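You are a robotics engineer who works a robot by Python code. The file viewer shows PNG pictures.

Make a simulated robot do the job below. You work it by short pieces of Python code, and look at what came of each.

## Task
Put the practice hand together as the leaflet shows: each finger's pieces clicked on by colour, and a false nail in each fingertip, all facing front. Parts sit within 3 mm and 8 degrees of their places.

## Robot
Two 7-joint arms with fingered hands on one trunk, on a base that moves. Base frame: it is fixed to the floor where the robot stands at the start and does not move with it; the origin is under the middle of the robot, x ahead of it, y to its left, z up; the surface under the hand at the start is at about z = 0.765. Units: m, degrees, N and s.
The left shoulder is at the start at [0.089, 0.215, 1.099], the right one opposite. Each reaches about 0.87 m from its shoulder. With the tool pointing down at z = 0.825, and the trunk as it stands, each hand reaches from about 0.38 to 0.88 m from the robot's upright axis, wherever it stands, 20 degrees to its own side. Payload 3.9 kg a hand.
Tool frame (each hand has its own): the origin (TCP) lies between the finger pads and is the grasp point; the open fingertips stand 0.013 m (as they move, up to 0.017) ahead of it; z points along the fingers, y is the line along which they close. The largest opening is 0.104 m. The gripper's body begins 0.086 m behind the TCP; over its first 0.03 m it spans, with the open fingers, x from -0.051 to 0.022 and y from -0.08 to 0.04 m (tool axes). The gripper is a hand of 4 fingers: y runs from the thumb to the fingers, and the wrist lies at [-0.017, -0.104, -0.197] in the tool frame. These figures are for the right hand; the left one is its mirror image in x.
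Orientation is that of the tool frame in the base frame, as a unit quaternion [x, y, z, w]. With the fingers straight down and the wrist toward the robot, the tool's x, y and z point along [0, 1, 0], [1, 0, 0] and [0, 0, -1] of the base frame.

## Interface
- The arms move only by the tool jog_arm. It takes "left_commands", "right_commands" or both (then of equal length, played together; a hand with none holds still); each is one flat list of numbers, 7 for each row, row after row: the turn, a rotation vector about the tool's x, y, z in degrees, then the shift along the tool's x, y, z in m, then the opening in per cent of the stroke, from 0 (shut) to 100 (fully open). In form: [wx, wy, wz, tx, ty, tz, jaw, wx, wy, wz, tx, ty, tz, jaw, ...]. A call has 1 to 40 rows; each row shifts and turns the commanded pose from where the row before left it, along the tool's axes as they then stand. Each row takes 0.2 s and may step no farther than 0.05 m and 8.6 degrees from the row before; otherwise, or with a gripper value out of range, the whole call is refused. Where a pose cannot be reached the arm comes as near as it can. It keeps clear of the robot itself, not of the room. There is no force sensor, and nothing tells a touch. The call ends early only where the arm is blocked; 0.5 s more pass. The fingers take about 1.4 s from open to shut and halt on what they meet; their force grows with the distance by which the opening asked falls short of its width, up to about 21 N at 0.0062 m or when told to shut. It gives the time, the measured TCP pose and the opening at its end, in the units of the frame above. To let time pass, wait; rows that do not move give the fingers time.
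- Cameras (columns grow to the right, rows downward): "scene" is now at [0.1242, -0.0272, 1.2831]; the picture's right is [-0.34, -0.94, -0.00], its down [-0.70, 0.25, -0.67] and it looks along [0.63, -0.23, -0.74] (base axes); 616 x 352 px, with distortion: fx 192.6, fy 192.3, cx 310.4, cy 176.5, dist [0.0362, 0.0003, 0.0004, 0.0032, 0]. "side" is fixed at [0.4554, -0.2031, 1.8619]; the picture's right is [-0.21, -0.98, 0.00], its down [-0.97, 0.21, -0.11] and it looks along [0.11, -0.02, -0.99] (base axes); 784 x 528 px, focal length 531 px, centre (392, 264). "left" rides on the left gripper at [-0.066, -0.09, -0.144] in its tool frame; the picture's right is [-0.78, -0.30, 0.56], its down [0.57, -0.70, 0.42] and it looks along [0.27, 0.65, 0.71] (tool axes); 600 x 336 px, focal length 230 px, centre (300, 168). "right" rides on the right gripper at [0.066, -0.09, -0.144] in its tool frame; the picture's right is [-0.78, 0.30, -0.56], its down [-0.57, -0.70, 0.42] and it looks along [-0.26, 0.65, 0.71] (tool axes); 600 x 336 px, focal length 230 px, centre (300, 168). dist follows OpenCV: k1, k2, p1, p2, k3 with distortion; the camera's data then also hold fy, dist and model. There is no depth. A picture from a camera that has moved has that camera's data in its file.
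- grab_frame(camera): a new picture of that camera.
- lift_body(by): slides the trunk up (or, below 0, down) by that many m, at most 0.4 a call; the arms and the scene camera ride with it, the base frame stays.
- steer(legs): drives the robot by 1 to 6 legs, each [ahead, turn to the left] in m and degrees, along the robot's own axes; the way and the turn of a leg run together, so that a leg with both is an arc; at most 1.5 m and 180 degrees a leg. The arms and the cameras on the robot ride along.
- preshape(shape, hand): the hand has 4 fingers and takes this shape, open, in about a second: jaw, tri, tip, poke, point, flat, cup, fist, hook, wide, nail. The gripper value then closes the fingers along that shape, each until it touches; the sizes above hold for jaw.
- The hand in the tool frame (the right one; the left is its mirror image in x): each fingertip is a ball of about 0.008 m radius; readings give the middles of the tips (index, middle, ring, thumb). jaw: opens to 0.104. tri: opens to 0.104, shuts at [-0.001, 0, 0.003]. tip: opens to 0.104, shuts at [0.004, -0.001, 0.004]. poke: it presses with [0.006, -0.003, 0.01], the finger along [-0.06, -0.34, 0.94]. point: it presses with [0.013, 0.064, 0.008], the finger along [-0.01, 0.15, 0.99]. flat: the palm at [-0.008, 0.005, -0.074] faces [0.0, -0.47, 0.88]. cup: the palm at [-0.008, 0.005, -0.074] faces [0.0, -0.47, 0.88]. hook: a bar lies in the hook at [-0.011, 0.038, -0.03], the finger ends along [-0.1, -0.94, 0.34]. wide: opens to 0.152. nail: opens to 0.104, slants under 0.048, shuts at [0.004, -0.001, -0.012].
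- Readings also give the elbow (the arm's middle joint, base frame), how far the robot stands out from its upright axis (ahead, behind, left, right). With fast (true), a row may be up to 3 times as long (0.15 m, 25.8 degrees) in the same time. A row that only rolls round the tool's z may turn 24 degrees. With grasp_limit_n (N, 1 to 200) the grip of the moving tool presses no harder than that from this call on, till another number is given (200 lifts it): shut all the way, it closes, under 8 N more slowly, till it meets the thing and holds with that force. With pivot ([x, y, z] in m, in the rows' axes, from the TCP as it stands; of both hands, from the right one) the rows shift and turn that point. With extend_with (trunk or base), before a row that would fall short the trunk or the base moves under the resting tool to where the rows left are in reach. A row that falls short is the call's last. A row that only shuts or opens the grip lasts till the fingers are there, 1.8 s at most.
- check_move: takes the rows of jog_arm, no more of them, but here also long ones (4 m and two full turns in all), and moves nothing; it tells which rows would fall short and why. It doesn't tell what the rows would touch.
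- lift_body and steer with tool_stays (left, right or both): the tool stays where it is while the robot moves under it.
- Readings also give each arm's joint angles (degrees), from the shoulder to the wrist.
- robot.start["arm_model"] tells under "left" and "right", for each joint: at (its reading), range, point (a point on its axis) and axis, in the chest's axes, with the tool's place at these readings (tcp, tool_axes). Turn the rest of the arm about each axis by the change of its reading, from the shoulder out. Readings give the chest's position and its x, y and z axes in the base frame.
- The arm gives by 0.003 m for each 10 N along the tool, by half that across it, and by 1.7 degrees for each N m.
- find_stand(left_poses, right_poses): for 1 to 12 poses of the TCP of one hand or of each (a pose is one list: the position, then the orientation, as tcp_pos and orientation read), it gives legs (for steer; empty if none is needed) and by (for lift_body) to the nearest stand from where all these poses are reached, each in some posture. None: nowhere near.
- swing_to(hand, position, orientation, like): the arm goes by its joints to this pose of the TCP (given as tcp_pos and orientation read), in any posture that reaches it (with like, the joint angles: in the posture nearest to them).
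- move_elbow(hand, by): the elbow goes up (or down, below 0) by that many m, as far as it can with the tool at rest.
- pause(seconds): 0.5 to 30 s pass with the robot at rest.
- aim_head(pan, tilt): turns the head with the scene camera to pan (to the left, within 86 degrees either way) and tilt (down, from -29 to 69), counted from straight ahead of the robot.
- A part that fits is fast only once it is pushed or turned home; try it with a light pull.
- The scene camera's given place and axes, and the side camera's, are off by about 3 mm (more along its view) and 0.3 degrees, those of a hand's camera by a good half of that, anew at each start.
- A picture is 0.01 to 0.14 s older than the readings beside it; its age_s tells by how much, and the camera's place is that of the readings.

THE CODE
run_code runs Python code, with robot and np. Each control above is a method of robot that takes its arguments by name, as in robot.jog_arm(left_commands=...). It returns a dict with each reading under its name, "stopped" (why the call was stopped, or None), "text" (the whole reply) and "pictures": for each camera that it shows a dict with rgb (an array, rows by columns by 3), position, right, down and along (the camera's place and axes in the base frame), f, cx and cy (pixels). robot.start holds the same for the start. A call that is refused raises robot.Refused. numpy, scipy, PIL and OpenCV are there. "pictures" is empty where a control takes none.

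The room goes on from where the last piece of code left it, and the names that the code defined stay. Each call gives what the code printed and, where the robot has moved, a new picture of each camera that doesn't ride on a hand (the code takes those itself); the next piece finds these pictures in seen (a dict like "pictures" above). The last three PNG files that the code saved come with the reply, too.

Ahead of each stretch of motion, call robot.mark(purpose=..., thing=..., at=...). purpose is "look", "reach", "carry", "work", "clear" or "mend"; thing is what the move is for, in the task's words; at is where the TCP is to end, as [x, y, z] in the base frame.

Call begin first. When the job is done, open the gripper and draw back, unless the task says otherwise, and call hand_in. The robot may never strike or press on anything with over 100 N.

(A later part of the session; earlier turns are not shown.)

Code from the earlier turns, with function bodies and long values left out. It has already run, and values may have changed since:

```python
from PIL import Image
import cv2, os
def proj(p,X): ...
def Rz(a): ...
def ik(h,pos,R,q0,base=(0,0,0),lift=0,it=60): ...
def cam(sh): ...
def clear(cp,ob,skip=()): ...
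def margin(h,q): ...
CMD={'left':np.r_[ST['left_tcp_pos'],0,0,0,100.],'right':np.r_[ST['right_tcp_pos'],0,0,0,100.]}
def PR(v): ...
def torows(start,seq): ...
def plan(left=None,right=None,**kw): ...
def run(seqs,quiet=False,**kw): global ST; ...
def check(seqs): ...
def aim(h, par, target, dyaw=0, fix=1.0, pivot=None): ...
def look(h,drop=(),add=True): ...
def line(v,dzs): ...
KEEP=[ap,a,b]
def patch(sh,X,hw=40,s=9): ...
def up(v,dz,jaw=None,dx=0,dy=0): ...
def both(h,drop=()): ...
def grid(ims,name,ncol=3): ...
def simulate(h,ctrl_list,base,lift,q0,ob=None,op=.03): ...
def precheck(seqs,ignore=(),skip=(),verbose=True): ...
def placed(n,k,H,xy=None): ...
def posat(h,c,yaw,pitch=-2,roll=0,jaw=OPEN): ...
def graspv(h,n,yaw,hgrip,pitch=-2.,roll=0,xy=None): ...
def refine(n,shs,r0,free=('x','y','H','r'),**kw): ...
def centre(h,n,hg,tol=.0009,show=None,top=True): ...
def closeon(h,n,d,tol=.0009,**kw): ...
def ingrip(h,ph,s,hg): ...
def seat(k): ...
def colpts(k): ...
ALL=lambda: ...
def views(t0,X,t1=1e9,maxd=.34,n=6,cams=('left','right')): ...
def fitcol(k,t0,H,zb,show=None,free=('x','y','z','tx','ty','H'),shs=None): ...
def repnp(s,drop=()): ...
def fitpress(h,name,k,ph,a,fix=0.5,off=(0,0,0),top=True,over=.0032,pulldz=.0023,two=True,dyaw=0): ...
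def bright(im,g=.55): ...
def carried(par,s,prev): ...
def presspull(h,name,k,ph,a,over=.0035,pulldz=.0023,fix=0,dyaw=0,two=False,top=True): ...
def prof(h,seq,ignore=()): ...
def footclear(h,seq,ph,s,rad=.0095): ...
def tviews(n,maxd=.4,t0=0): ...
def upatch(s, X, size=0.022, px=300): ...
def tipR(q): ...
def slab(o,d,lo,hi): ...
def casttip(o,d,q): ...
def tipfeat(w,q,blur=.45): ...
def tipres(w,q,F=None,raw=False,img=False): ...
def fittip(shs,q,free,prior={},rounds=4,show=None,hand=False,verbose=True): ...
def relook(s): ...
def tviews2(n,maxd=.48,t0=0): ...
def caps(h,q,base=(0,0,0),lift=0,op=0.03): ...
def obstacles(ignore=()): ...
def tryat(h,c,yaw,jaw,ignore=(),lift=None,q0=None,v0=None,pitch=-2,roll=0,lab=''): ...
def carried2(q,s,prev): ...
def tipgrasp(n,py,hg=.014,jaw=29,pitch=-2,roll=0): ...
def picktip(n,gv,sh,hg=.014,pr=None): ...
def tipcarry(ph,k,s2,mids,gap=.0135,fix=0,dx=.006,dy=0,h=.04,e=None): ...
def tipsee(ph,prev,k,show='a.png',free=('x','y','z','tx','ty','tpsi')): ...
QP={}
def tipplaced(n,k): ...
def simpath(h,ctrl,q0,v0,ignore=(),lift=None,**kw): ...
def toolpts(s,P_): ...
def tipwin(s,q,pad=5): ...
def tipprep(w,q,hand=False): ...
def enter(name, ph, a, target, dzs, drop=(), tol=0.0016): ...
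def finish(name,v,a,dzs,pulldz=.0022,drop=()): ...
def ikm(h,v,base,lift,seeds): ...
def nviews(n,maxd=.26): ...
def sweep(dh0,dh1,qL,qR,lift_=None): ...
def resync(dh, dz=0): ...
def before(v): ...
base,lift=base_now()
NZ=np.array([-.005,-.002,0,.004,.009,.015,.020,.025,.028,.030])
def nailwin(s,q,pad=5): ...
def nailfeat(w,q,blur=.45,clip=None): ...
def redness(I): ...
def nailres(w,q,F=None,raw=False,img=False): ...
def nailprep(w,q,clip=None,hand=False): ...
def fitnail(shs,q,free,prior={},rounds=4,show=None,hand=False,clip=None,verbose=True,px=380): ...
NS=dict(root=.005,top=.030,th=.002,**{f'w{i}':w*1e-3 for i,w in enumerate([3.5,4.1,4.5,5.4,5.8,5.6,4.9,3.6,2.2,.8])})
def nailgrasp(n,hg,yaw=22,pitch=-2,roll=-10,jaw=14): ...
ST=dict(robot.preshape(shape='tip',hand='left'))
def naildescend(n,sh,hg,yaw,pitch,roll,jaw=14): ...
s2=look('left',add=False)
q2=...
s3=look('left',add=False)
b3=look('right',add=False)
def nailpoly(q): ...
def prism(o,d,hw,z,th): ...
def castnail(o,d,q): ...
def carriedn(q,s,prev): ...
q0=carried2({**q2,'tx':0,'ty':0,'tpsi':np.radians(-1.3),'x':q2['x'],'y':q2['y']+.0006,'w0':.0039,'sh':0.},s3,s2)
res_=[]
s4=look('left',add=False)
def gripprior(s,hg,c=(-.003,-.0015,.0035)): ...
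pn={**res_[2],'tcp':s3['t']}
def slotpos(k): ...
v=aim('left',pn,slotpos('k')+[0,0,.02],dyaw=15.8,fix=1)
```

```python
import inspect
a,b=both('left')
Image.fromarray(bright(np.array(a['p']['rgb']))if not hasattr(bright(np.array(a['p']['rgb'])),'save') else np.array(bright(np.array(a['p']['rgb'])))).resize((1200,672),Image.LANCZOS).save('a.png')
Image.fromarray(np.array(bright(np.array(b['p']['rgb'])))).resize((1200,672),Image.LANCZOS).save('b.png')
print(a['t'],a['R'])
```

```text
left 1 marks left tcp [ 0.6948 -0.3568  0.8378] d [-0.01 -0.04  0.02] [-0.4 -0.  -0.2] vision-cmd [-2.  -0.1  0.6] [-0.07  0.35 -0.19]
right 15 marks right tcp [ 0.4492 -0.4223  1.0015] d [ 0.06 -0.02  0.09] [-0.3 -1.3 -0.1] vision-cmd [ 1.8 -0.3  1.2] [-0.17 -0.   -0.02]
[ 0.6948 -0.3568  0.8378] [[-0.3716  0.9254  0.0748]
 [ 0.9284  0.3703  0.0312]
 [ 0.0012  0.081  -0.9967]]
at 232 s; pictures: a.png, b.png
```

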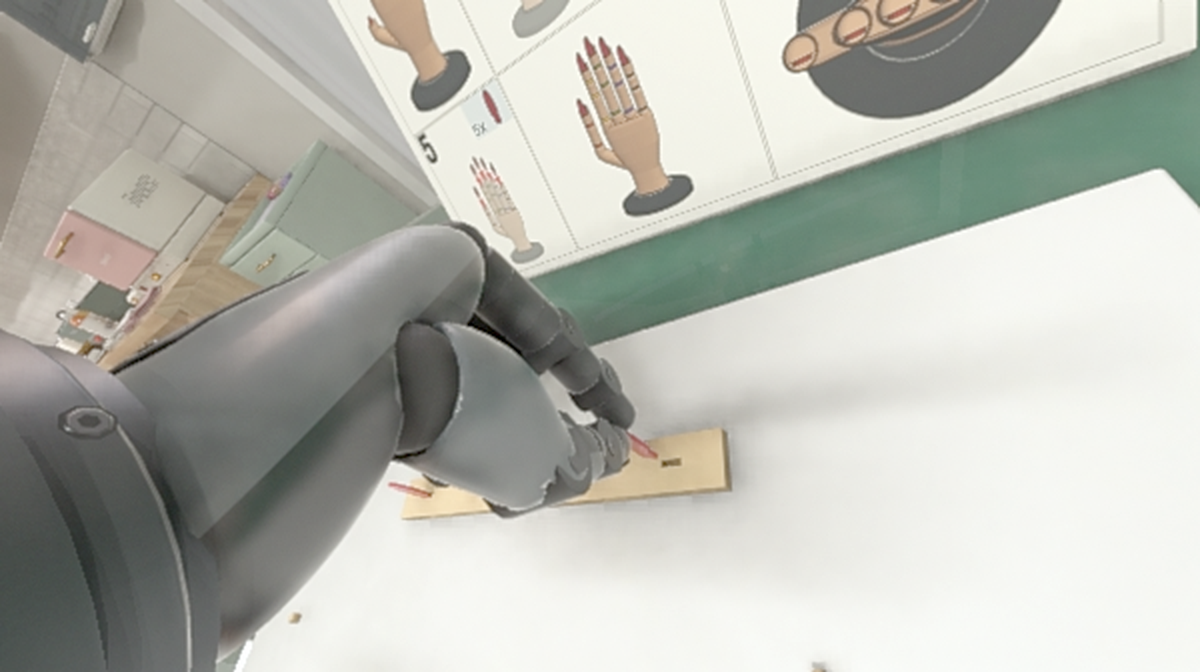

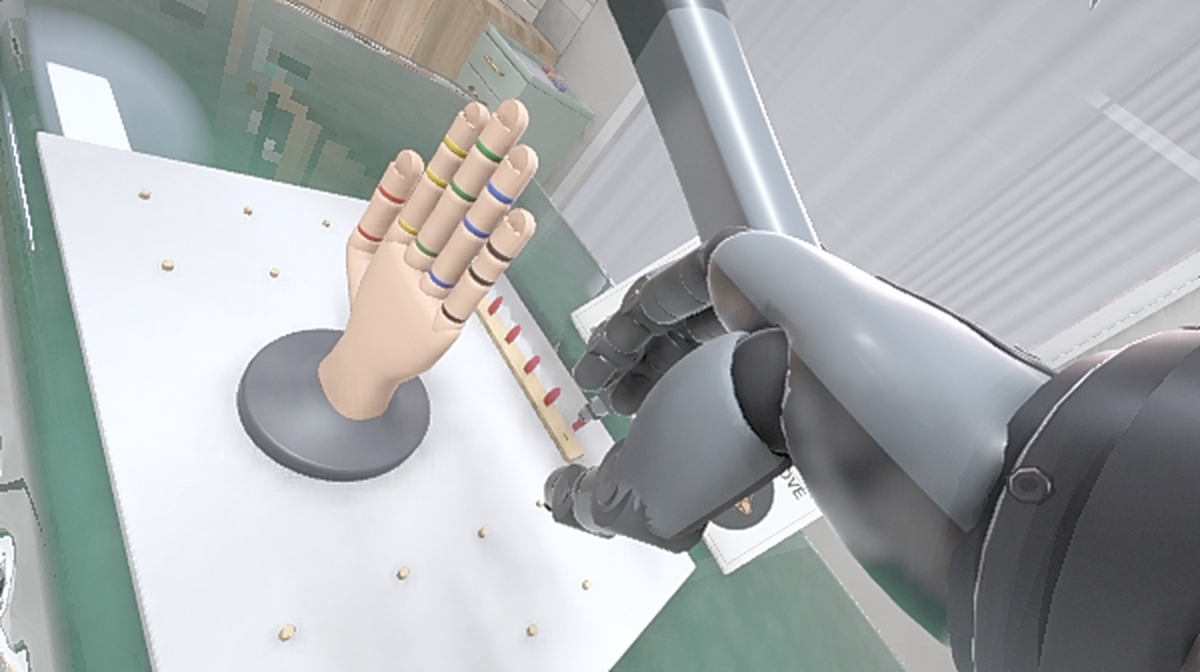

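```python
print(slotpos('k'))
for gap in [0.016,0.0]:
    v=aim('left',pn,slotpos('k')+[0,0,gap],dyaw=15.8,fix=1)
    print(np.round(v,4))
vh=aim('left',pn,slotpos('k')+[0,0,0.019],dyaw=15.8,fix=1)
c0=CMD['left'].copy()
ctrl=[up(c0,0.06),np.array([0.62,-0.355,1.02,30,-7,0,0]),np.array([0.53,-0.325,1.085,36,-9,0,0]),up(vh,0.03),vh]
sq=plan(left=ctrl)
print(type(sq), len(sq['left']) if isinstance(sq,dict) else len(sq))
print(precheck(sq))
print(check(sq))
pf=prof('left',sq['left']); print(pf)
```

```text
[ 0.4881 -0.301   1.0036]
[ 0.4885 -0.2997  1.0459 37.782  -9.3211 -0.4758  0.    ]
[ 0.4885 -0.2997  1.0299 37.782  -9.3211 -0.4758  0.    ]
<class 'dict'> 12
rows 36 clear {'left': (np.float64(0.0127), 'i3', 35)} arms (np.float64(0.033), 'wrist', 7) ikerr {'left': np.float64(0.0002)} {'left': [112.0, 26.0, -98.0, 89.0, -87.0, 111.0, -29.0]}
({'left': (np.float64(0.0127), 'i3', 35)}, (np.float64(0.033), 'wrist', 7), {'left': np.float64(0.00019103267727090705)})
['every row is in reach']
None
41:i3 46:i3 62:i3 88:j7 96:j7 101:r2 82:r2 70:th2 54:th2 36:i3 17:i3 13:i3 | joint margin 3
[41, 46, 62, 88, 96, 101, 82, 70, 54, 36, 17, 13]
at 232 s; pictures: scene, side
```

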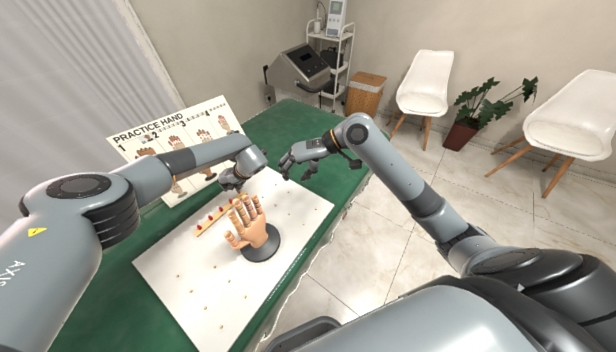

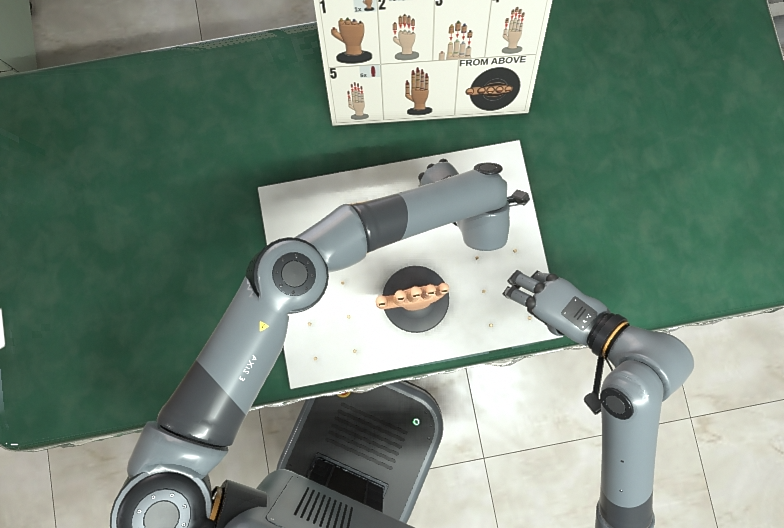

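```python
robot.mark(purpose='carry',thing='false nail for the little finger',at=[float(x) for x in vh[:3]])
run(sq)
aN,bN=both('left'); KEEP.append(aN); KEEP.append(bN)
print(ST['left_joint angles'],ST['left_fingertips'])
qc=carriedn(pn,aN,s3)
print({k:round(float(qc[k]),4) for k in ['x','y','z','tx','ty','tpsi']})
X=np.array([qc['x'],qc['y'],qc['z']])
grid([upatch(aN,X,size=0.06,px=500),upatch(bN,X,size=0.06,px=500)],'c.png',2)
```

```text
t 234.7 chest [0.1126, -0.0397, 1.2243]
left cmd [0.4885, -0.2997, 1.0489, 37.782, -9.3211, -0.4758, 0.0] meas-cmd mm [ 0.8 -0.3  0.7] deg [-0.22  0.07 -0.35] w 0.0001 q [122.2, 23.7, -109.0, 89.2, -77.1, 100.5, -30.8]
   tips [[-0.007, 0.0037, 0.0045], [0.0113, -0.002, -0.0579], [0.0297, -0.0047, -0.0641], [-0.0006, -0.0074, 0.0019]]
left 10 marks left tcp [ 0.4885 -0.3     1.0496] d [ 0.06 -0.09  0.05] [-0.7  0.6  0.7] vision-cmd [ 0.  -0.3  0.6] [-0.13  0.1  -0.37]
right 15 marks right tcp [ 0.4491 -0.4221  1.0016] d [0.06 0.   0.07] [-0.5 -1.2 -0.1] vision-cmd [ 1.8 -0.1  1.3] [-0.21 -0.03 -0.03]
[122.2, 23.7, -109.0, 89.2, -77.1, 100.5, -30.8] [[-0.007, 0.0037, 0.0045], [0.0113, -0.002, -0.0579], [0.0297, -0.0047, -0.0641], [-0.0006, -0.0074, 0.0019]]
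{'x': 0.4902, 'y': -0.3012, 'z': 1.0226, 'tx': 0.0003, 'ty': -0.0041, 'tpsi': -0.0448}
at 235 s; pictures: scene, side, c.png
```

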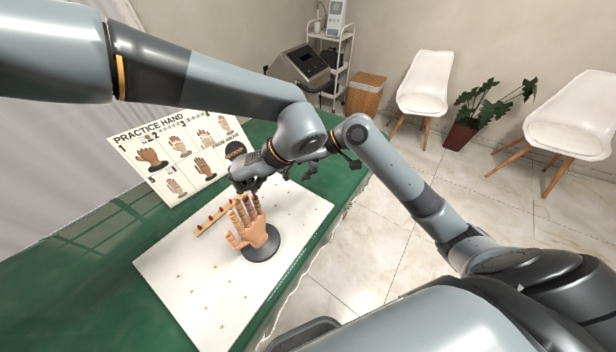

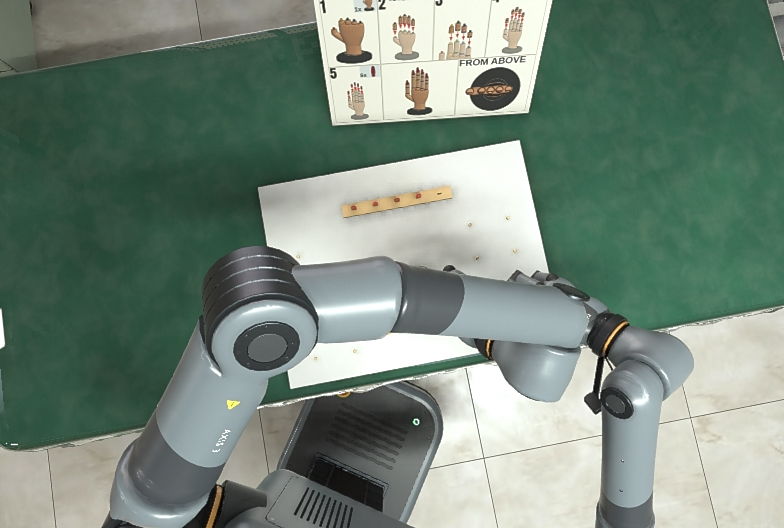

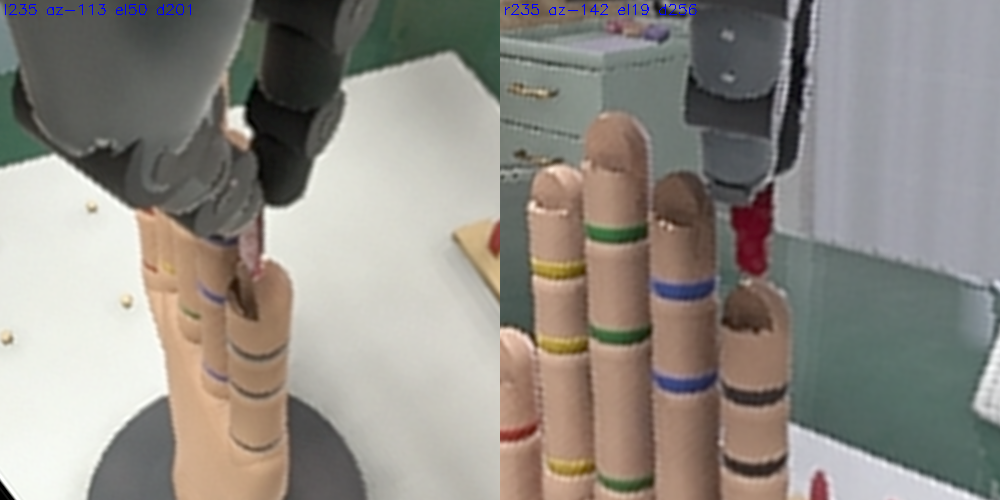

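```python
qn=fitnail([aN,bN],dict(qc),['x','y','z','tx','ty','tpsi'],prior={},rounds=5,show='c.png',hand=True)
print({k:round(float(qn[k]),4) for k in ['x','y','z','tx','ty','tpsi']})
qt=fittip([aN,bN],dict(QP['k']),['x','y','z','tpsi'],rounds=4,show='d.png',hand=True)
print(gripprior(aN,0.0235))
```

```text
nail {'x': 490.3, 'y': -301.4, 'z': 1022.4, 'tx': -0.3, 'ty': 2.4, 'tpsi': -5.5} sd {'x': 0.25, 'y': 0.22, 'z': 0.19, 'tx': 1.01, 'ty': 1.0, 'tpsi': 1.53} sg [16.1, 10.6]
{'x': 0.4903, 'y': -0.3014, 'z': 1.0224, 'tx': -0.0044, 'ty': 0.0413, 'tpsi': -0.0968}
tip {'x': 492.8, 'y': -301.0, 'z': 984.4, 'tx': 0.0, 'ty': 0.0, 'tpsi': -2.4, 'r': 8.6, 'H': 29.0, 'hd': 0.0, 'dl': 10.0, 'u0': 3.2, 'ts': 2.8, 'ws': 9.8, 'hr': 3.8} sd {'x': 0.03, 'y': 0.04, 'z': 0.05, 'tpsi': 0.45} sg [np.float64(5.8), np.float64(7.1)]
[ 0.4896 -0.303   1.0459]
at 235 s; pictures: c.png, d.png
```

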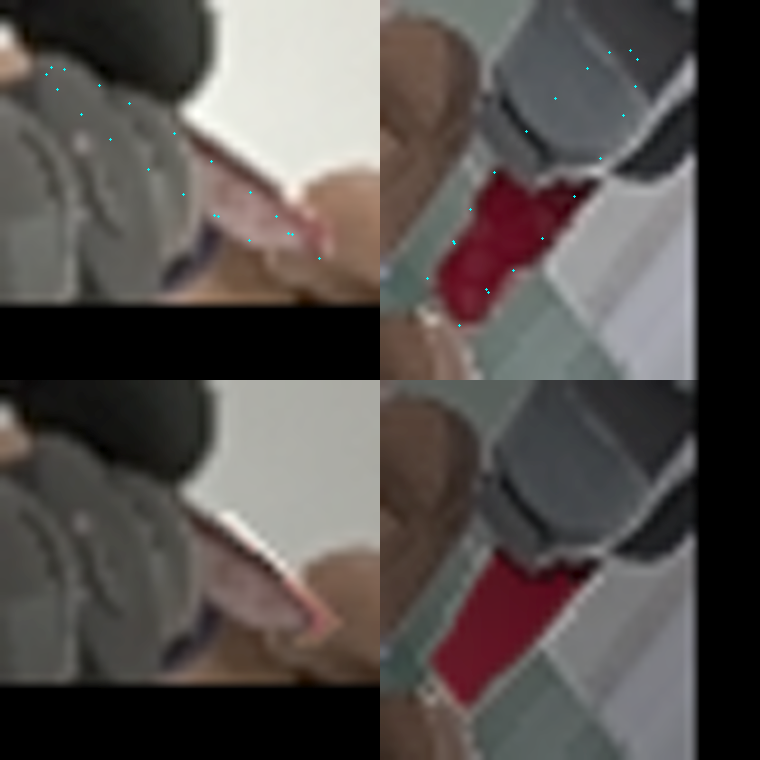

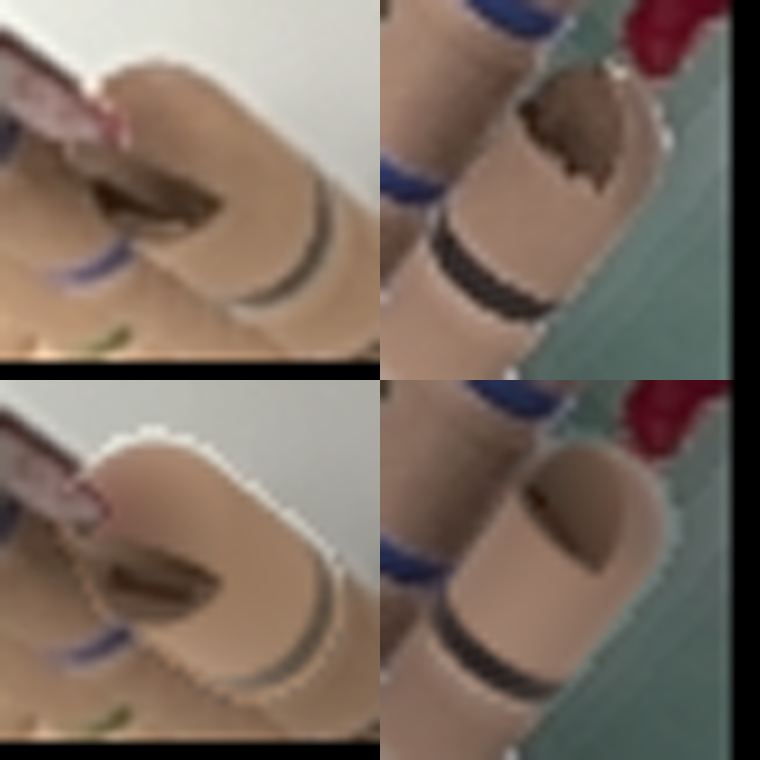

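```python
def nfmt(q): return {k:(round(float(q[k])*1e3,1) if k in 'xyz' else round(float(np.degrees(q[k])),1)) for k in ['x','y','z','tx','ty','tpsi']}
def rootpos(q):
    return np.array([q['x'],q['y'],q['z']])-tipR(q)[:,2]*0.0052
qn['tcp']=aN['t'].copy()
print(rootpos(qn))
sp=slotpos('k')
v1=aim('left',qn,sp+[-0.0006,0,0.0165],dyaw=2.5,fix=0.6)
v2=aim('left',qn,sp+[-0.0003,0,0.0077],dyaw=2.5,fix=0.6)
print(np.round(v1,4),np.round(v2,4))
sq=plan(left=[v1,up(v1,-0.002),v2],vmax=0.02)
print(np.round(np.array(sq['left']),4))
print(check(sq)); prof('left',sq['left'])
```

```text
[ 0.4901 -0.3014  1.0172]
[  0.485   -0.2995   1.0465  40.264  -10.537   -1.2251   0.    ] [  0.4853  -0.2995   1.0377  40.264  -10.537   -1.2251   0.    ]
[[  0.4871  -0.2996   1.0479  38.7929  -9.8163  -0.781    0.    ]
 [  0.4852  -0.2995   1.0406  40.264  -10.537   -1.2251   0.    ]
 [  0.4853  -0.2995   1.0377  40.264  -10.537   -1.2251   0.    ]]
['every row is in reach']
None
11:i3 7:i3 6:i3 | joint margin 13
at 235 s; pictures: scene, side
```

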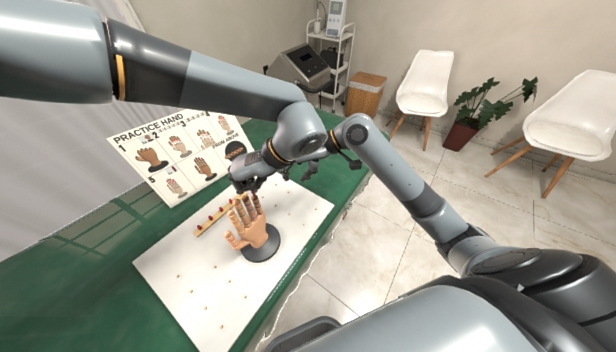

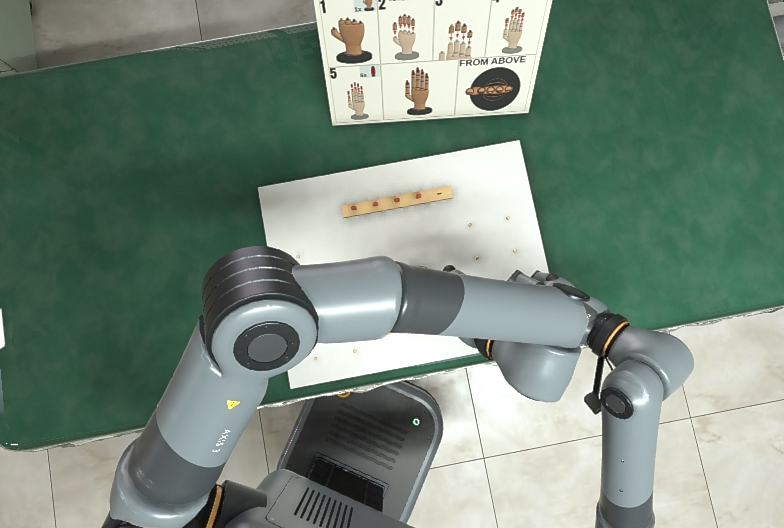

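```python
c0=CMD['left'].copy()
rows=[c0+(v1-c0)*np.array([.6,.6,.2,.6,.6,.6,0]),v1,v1+(v2-v1)*0.4,v1+(v2-v1)*0.8,v2]
robot.mark(purpose='carry',thing='false nail for the little finger',at=[float(x) for x in v2[:3]])
run({'left':np.array(rows)} if isinstance(sq['left'],np.ndarray) else {'left':rows})
aP,bP=both('left')
qc=carriedn(qn,aP,aN); print(nfmt(qc))
q2=fitnail([aP,bP],dict(qc),['x','y','z','tx','ty','tpsi'],prior={},rounds=5,show='c.png',hand=True)
qt=fittip([aP,bP],dict(QP['k']),['x','y','z'],rounds=3,hand=True)
X=slotpos('k')+[0,0,0.005]
grid([upatch(aP,X,size=0.025,px=500),upatch(bP,X,size=0.025,px=500)],'d.png',2)
print(rootpos(q2),slotpos('k'))
```

```text
t 236.0 chest [0.1126, -0.04, 1.2243]
left cmd [0.4853, -0.2995, 1.0377, 40.264, -10.537, -1.2251, 0.0] meas-cmd mm [2.  0.9 0.3] deg [-0.21  0.28 -0.27] w 0.0001 q [121.2, 21.8, -109.7, 88.0, -76.3, 101.2, -27.6]
   tips [[-0.007, 0.0037, 0.0045], [0.0113, -0.002, -0.0579], [0.0297, -0.0047, -0.0641], [-0.0006, -0.0074, 0.0019]]
left 8 marks left tcp [ 0.4848 -0.2982  1.0395] d [ 0.   -0.02 -0.02] [-0.3 -0.6 -0.1] vision-cmd [-0.5  1.2  1.8] [-0.22  0.31 -0.17]
right 15 marks right tcp [ 0.449  -0.4225  1.0016] d [0.07 0.01 0.08] [-0.5 -1.2 -0.3] vision-cmd [ 1.6 -0.4  1.3] [-0.18 -0.04 -0.03]
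{'x': 487.2, 'y': -299.5, 'z': 1012.4, 'tx': -0.2, 'ty': 1.2, 'tpsi': -2.8}
nail {'x': 487.9, 'y': -299.5, 'z': 1011.4, 'tx': -4.9, 'ty': 8.3, 'tpsi': -5.6} sd {'x': 0.26, 'y': 0.27, 'z': 0.38, 'tx': 1.5, 'ty': 1.2, 'tpsi': 1.88} sg [13.9, 11.1]
tip {'x': 492.8, 'y': -300.6, 'z': 984.2, 'tx': 0.0, 'ty': 0.0, 'tpsi': -2.4, 'r': 8.6, 'H': 29.0, 'hd': 0.0, 'dl': 10.0, 'u0': 3.2, 'ts': 2.8, 'ws': 9.8, 'hr': 3.8} sd {'x': 0.03, 'y': 0.04, 'z': 0.05} sg [np.float64(5.7), np.float64(8.8)]
[ 0.4872 -0.2999  1.0062] [ 0.4881 -0.301   1.0036]
at 236 s; pictures: scene, side, c.png, d.png
```

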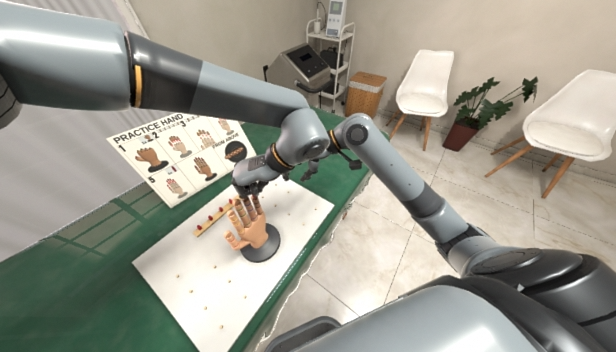

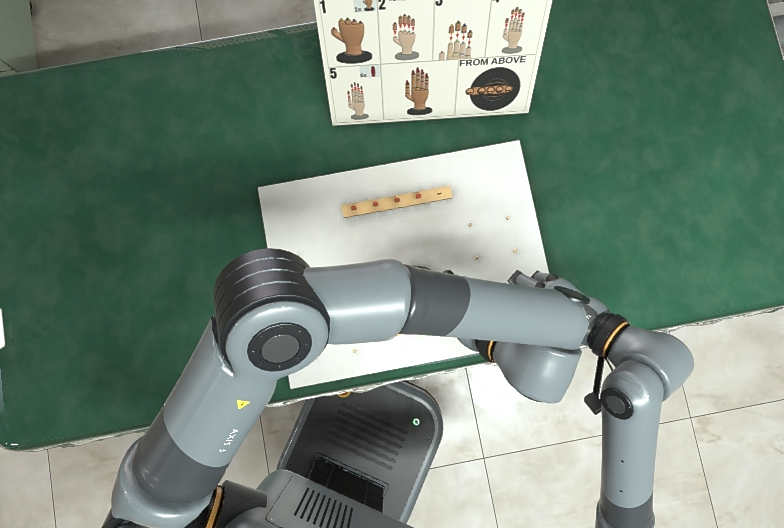

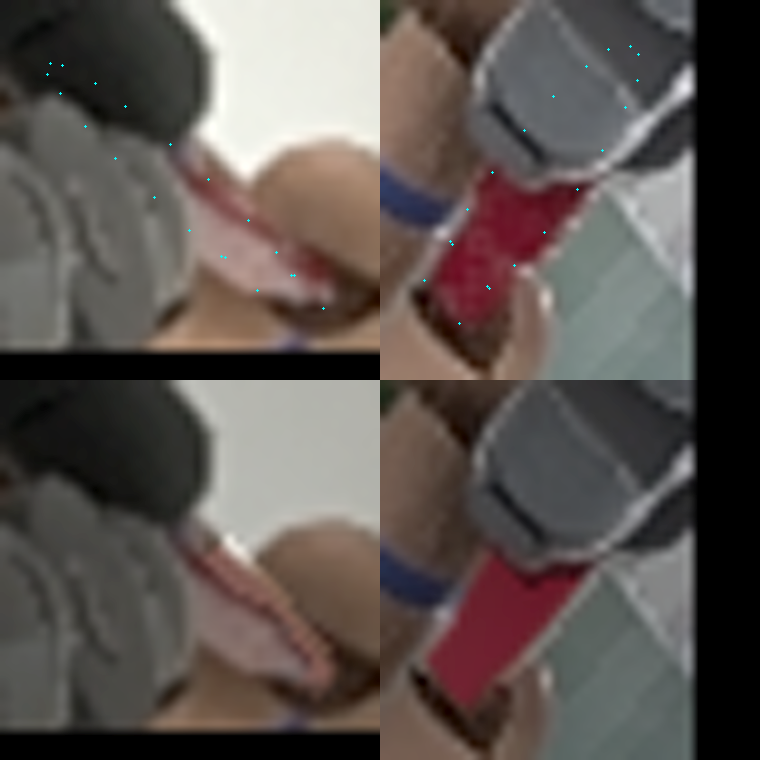

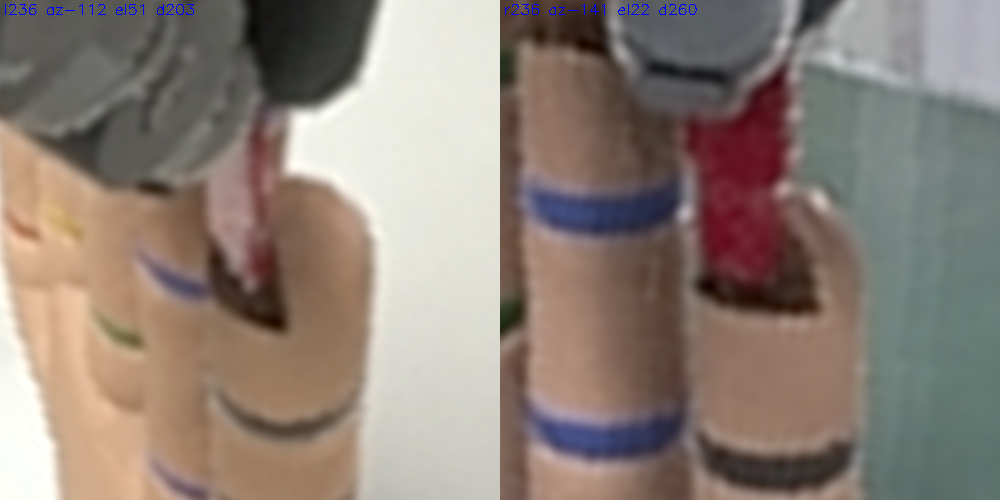

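```python
def cropuv(s,uv,hw=20,sc=12):
    im=np.array(s['p']['rgb']); u,v=int(round(uv[0])),int(round(uv[1]))
    return cv2.resize(np.array(bright(im[v-hw:v+hw,u-hw:u+hw])),None,fx=sc,fy=sc,interpolation=cv2.INTER_CUBIC)
cN=cam(aN); print(type(cN))
uv=proj(cam(aN),np.array([qn['x'],qn['y'],qn['z']])); print(uv)
uv=np.ravel(uv)
ims=[cropuv(s,uv) for s in [s3,aN,aP]]
Image.fromarray(np.hstack(ims)).save('c.png')
for pri in [0.01,0.02]:
    q3=fitnail([bP],dict(qc),['x','y','z','tx','ty'],prior={'x':0.001,'y':0.001,'tx':pri,'ty':pri},rounds=5,hand=True)
    print(rootpos(q3))
```

```text
<class 'dict'>
[[322.049  225.5652]]
Traceback (most recent call last):
  File "code181", line 10, in <module>
    q3=fitnail([bP],dict(qc),['x','y','z','tx','ty'],prior={'x':0.001,'y':0.001,'tx':pri,'ty':pri},rounds=5,hand=True)
  File "code163", line 57, in fitnail
    r=f(q); J=np.stack([(f({**q,k:q[k]+h})-f({**q,k:q[k]-h}))/2 for k,h in zip(free,step)],1)
  File "code163", line 55, in <lambda>
    f=lambda q:np.concatenate([nailres(w,q) for w in ws]+[[3*(q[k]-m)/sd for k,(m,sd) in prior.items()]])
                                                                               ^^^^^^
TypeError: cannot unpack non-iterable float object
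at 236 s; pictures: c.png
```

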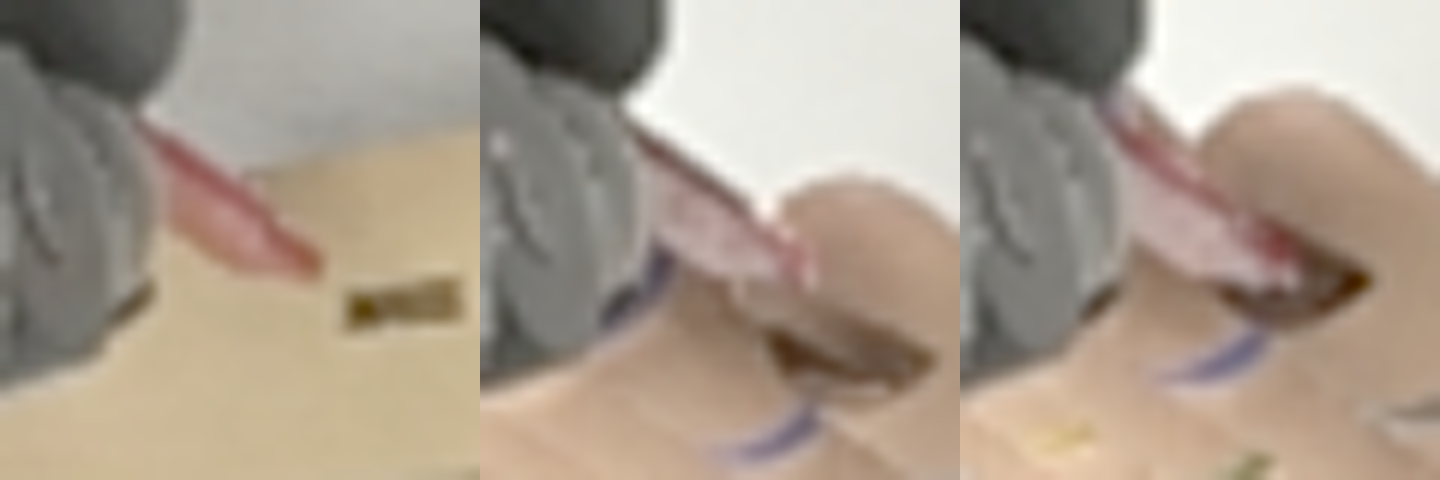

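```python
q3=fitnail([bP],dict(qc),['x','y','z','tx','ty'],prior={'x':(qc['x'],0.0007),'y':(qc['y'],0.0007),'tx':(qc['tx'],0.02),'ty':(qc['ty'],0.02)},rounds=5,hand=True,show='c.png')
print(rootpos(q3),rootpos(qc))
for s in [aP,bP]:
    qq=fittip([s],dict(QP['k']),['x','y','z'],prior={k:(QP['k'][k],0.0005) for k in 'xyz'},rounds=3,hand=True)
q4=fitnail([bN],dict(qn),['x','y','z','tx','ty'],prior={'x':(qn['x'],0.0007),'y':(qn['y'],0.0007),'tx':(qn['tx'],0.02),'ty':(qn['ty'],0.02)},rounds=5,hand=True)
print(aN['t'],aP['t'],bN['t'],bP['t'])
```

```text
nail {'x': 487.5, 'y': -299.8, 'z': 1012.1, 'tx': -0.1, 'ty': 1.2, 'tpsi': -2.8} sd {'x': 0.34, 'y': 0.3, 'z': 0.38, 'tx': 0.69, 'ty': 0.73} sg [10.7]
[ 0.4874 -0.2998  1.0069] [ 0.4871 -0.2995  1.0072]
tip {'x': 492.7, 'y': -300.8, 'z': 984.5, 'tx': 0.0, 'ty': 0.0, 'tpsi': -2.4, 'r': 8.6, 'H': 29.0, 'hd': 0.0, 'dl': 10.0, 'u0': 3.2, 'ts': 2.8, 'ws': 9.8, 'hr': 3.8} sd {'x': 0.04, 'y': 0.07, 'z': 0.1} sg [np.float64(6.2)]
tip {'x': 492.5, 'y': -301.2, 'z': 984.5, 'tx': 0.0, 'ty': 0.0, 'tpsi': -2.4, 'r': 8.6, 'H': 29.0, 'hd': 0.0, 'dl': 10.0, 'u0': 3.2, 'ts': 2.8, 'ws': 9.8, 'hr': 3.8} sd {'x': 0.14, 'y': 0.12, 'z': 0.1} sg [np.float64(8.7)]
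nail {'x': 490.5, 'y': -301.3, 'z': 1022.2, 'tx': -0.4, 'ty': 2.4, 'tpsi': -5.5} sd {'x': 0.27, 'y': 0.2, 'z': 0.2, 'tx': 0.61, 'ty': 0.68} sg [10.0]
[ 0.4885 -0.3     1.0496] [ 0.4848 -0.2982  1.0395] [ 0.4491 -0.4221  1.0016] [ 0.449  -0.4225  1.0016]
at 236 s; pictures: c.png
```

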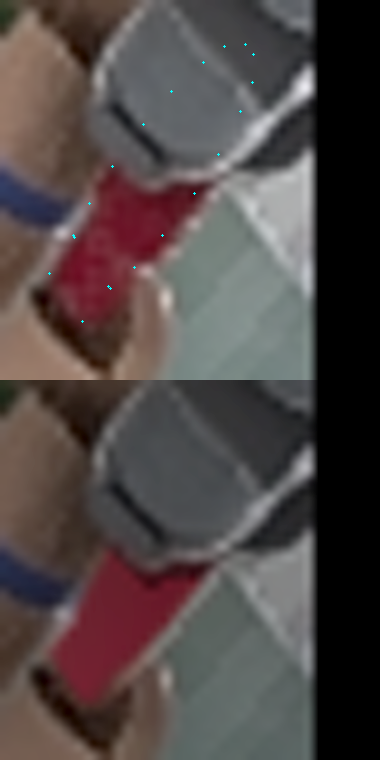

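```python
v3=up(CMD['left'],-0.002,dx=0.0010,dy=-0.0012)
robot.mark(purpose='carry',thing='false nail for the little finger',at=[float(x) for x in v3[:3]])
run({'left':[up(v3,0.001),v3]})
aQ,bQ=both('left')
qc2=carriedn(q3,aQ,aP); print(nfmt(qc2),rootpos(qc2))
def nailprior(q,sx=0.0007,st=0.02): return {'x':(q['x'],sx),'y':(q['y'],sx),'z':(q['z'],sx),'tx':(q['tx'],st),'ty':(q['ty'],st)}
q4=fitnail([bQ],dict(qc2),['x','y','z','tx','ty'],prior=nailprior(qc2),rounds=5,hand=True)
print(rootpos(q4))
for s in [aQ,bQ]:
    qq=fittip([s],dict(QP['k']),['x','y','z'],prior={k:(QP['k'][k],0.0005) for k in 'xyz'},rounds=3,hand=True)
X=slotpos('k')+[0,0,0.003]
grid([upatch(aQ,X,size=0.018,px=600),upatch(bQ,X,size=0.018,px=600)],'d.png',2)
```

```text
t 236.7 chest [0.1127, -0.0399, 1.2243]
left cmd [0.4863, -0.3007, 1.0357, 40.264, -10.537, -1.2251, 0.0] meas-cmd mm [0.9 1.5 1.2] deg [-0.21  0.28 -0.27] w 0.0001 q [121.0, 21.5, -109.8, 87.4, -76.4, 101.1, -27.8]
   tips [[-0.007, 0.0037, 0.0045], [0.0113, -0.002, -0.0579], [0.0297, -0.0047, -0.0641], [-0.0006, -0.0074, 0.0019]]
left 8 marks left tcp [ 0.4859 -0.3003  1.0373] d [ 0.09 -0.11  0.06] [-1.  -0.2  1.5] vision-cmd [-0.4  0.4  1.5] [-0.13  0.32 -0.18]
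right 15 marks right tcp [ 0.4492 -0.4224  1.0016] d [ 0.06 -0.01  0.08] [-0.3 -1.2 -0.1] vision-cmd [ 1.8 -0.3  1.3] [-0.19 -0.02 -0.03]
{'x': 488.5, 'y': -301.7, 'z': 1009.9, 'tx': -0.1, 'ty': 1.2, 'tpsi': -2.8} [ 0.4884 -0.3017  1.0047]
nail {'x': 487.8, 'y': -301.9, 'z': 1008.4, 'tx': -0.3, 'ty': 1.3, 'tpsi': -2.8} sd {'x': 0.36, 'y': 0.29, 'z': 0.25, 'tx': 0.78, 'ty': 0.85} sg [10.3]
[ 0.4877 -0.302   1.0032]
tip {'x': 492.7, 'y': -301.0, 'z': 984.3, 'tx': 0.0, 'ty': 0.0, 'tpsi': -2.4, 'r': 8.6, 'H': 29.0, 'hd': 0.0, 'dl': 10.0, 'u0': 3.2, 'ts': 2.8, 'ws': 9.8, 'hr': 3.8} sd {'x': 0.05, 'y': 0.08, 'z': 0.11} sg [np.float64(6.5)]
tip {'x': 492.6, 'y': -301.2, 'z': 984.5, 'tx': 0.0, 'ty': 0.0, 'tpsi': -2.4, 'r': 8.6, 'H': 29.0, 'hd': 0.0, 'dl': 10.0, 'u0': 3.2, 'ts': 2.8, 'ws': 9.8, 'hr': 3.8} sd {'x': 0.15, 'y': 0.13, 'z': 0.11} sg [np.float64(8.1)]
at 237 s; pictures: scene, side, d.png
```

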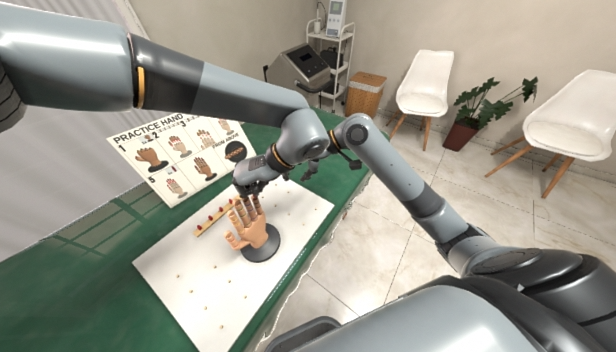

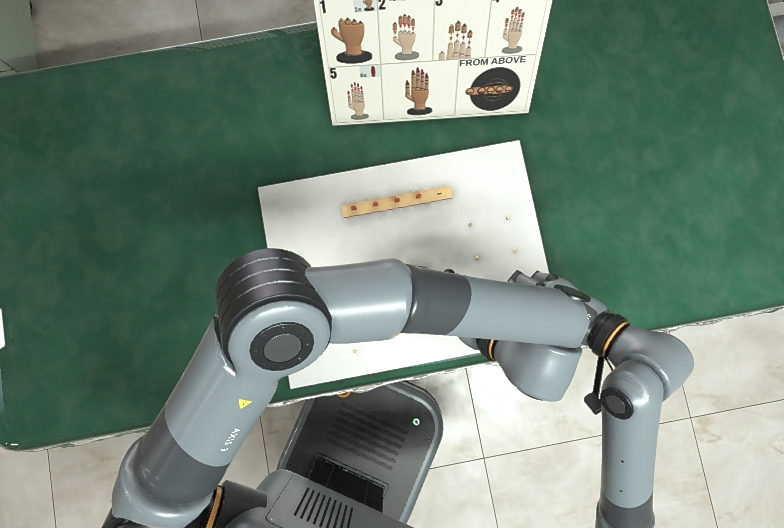

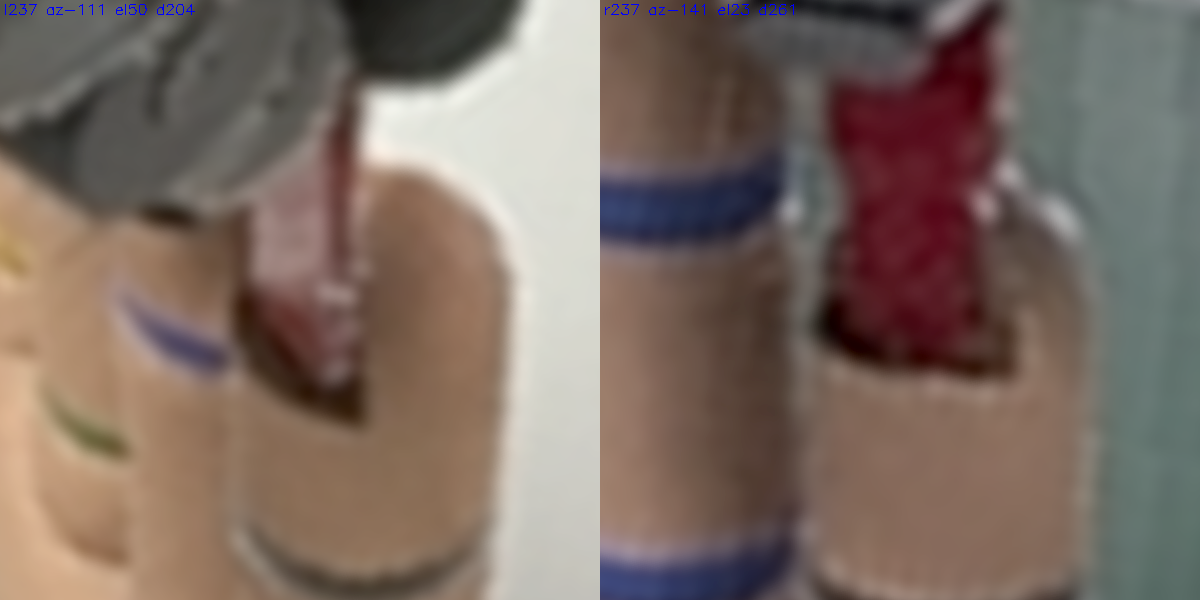

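```python
v4=up(CMD['left'],0,dy=0.0003)
robot.mark(purpose='work',thing='false nail for the little finger: press home',at=[float(v4[0]),float(v4[1]),float(v4[2]-0.004)])
run({'left':[up(v4,-d) for d in [0.001,0.002,0.003,0.004]]})
aR,bR=both('left')
print('hand moved mm',np.round((aR['t']-aQ['t'])*1e3,1))
X=slotpos('k')+[0,0,0.003]
grid([upatch(aR,X,size=0.018,px=600),upatch(bR,X,size=0.018,px=600)],'d.png',2)
Image.fromarray(np.hstack([cropuv(s,uv) for s in [aP,aQ,aR]])).save('c.png')
```

```text
t 237.9 chest [0.1127, -0.0399, 1.2243]
left cmd [0.4863, -0.3004, 1.0317, 40.264, -10.537, -1.2251, 0.0] meas-cmd mm [-0.1  0.3  2. ] deg [-0.21  0.28 -0.27] w 0.0001 q [120.7, 21.2, -109.9, 87.5, -76.6, 100.8, -27.4]
   tips [[-0.007, 0.0037, 0.0045], [0.0113, -0.002, -0.0579], [0.0297, -0.0047, -0.0641], [-0.0006, -0.0074, 0.0019]]
left 8 marks left tcp [ 0.4853 -0.2998  1.0339] d [ 0.06 -0.01 -0.05] [-0.2 -0.2  0.7] vision-cmd [-1.   0.6  2.2] [-0.21  0.35 -0.23]
right 15 marks right tcp [ 0.4492 -0.4222  1.0017] d [ 0.06 -0.    0.07] [-0.3 -1.4 -0.2] vision-cmd [ 1.8 -0.2  1.4] [-0.19 -0.02 -0.03]
hand moved mm [-0.5  0.5 -3.4]
at 238 s; pictures: scene, side, d.png, c.png
```

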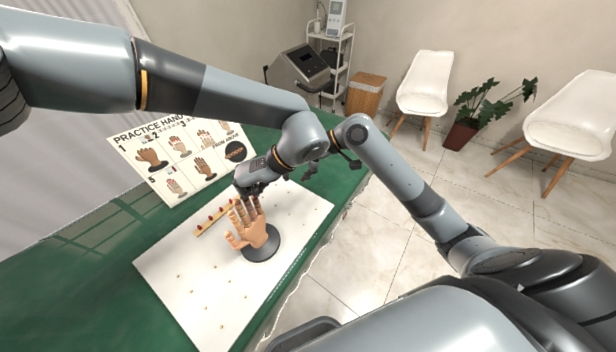

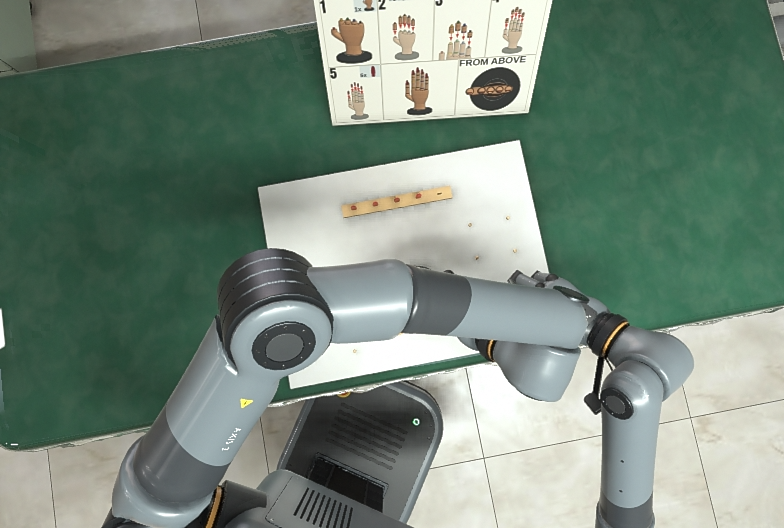

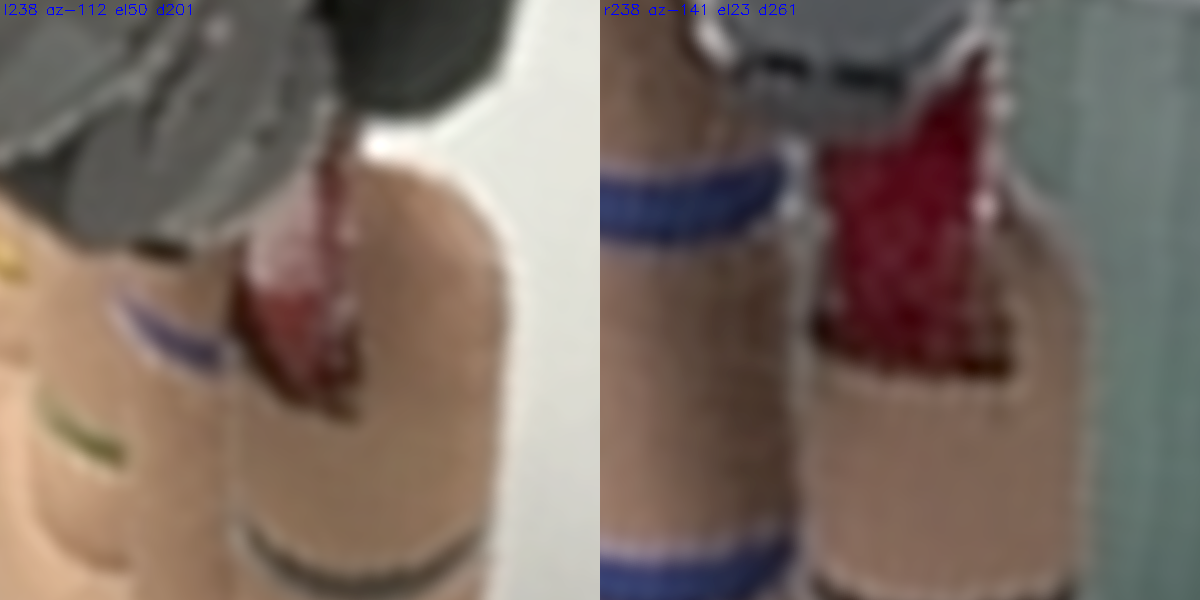

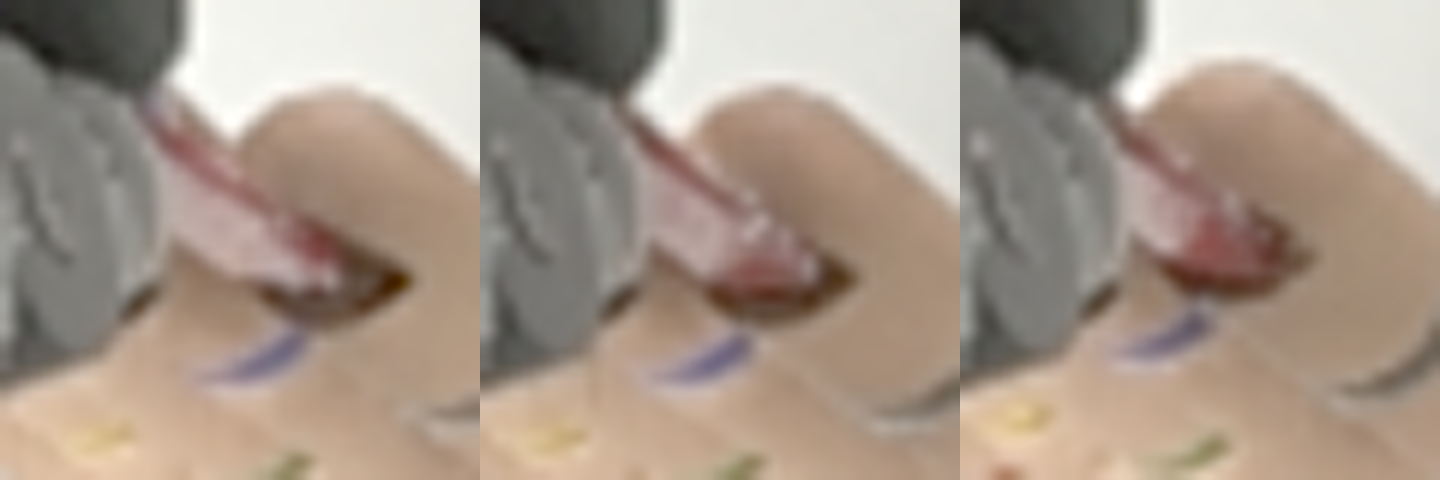

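```python
v5=CMD['left'].copy()
robot.mark(purpose='work',thing='false nail for the little finger: press home',at=[float(v5[0]),float(v5[1]),float(v5[2]-0.003)])
run({'left':[up(v5,-d,dx=0.0003) for d in [0.0015,0.003,0.0045,0.006,0.006]]})
aS,bS=both('left')
print('hand moved mm',np.round((aS['t']-aR['t'])*1e3,1))
X=slotpos('k')+[0,0,0.006]
grid([upatch(aS,X,size=0.022,px=600),upatch(bS,X,size=0.022,px=600)],'d.png',2)
Image.fromarray(np.hstack([cropuv(s,uv) for s in [aQ,aR,aS]])).save('c.png')
```

```text
t 239.0 chest [0.1125, -0.0398, 1.2244]
left cmd [0.4866, -0.3004, 1.0257, 40.264, -10.537, -1.2251, 0.0] meas-cmd mm [0.6 1.6 1.1] deg [-0.21  0.28 -0.27] w 0.0001 q [120.1, 20.8, -110.2, 87.5, -76.9, 100.4, -27.0]
   tips [[-0.007, 0.0037, 0.0045], [0.0113, -0.002, -0.0579], [0.0297, -0.0047, -0.0641], [-0.0006, -0.0074, 0.0019]]
left 7 marks left tcp [ 0.4856 -0.299   1.0268] d [ 0.05 -0.04  0.1 ] [-0.7 -0.5 -1. ] vision-cmd [-1.   1.4  1.1] [-0.09  0.24 -0.17]
right 15 marks right tcp [ 0.4491 -0.4222  1.0017] d [ 0.05 -0.02  0.08] [-0.3 -1.3 -0.1] vision-cmd [ 1.7 -0.2  1.4] [-0.19 -0.02 -0.02]
hand moved mm [ 0.3  0.8 -7.1]
at 239 s; pictures: scene, side, d.png, c.png
```

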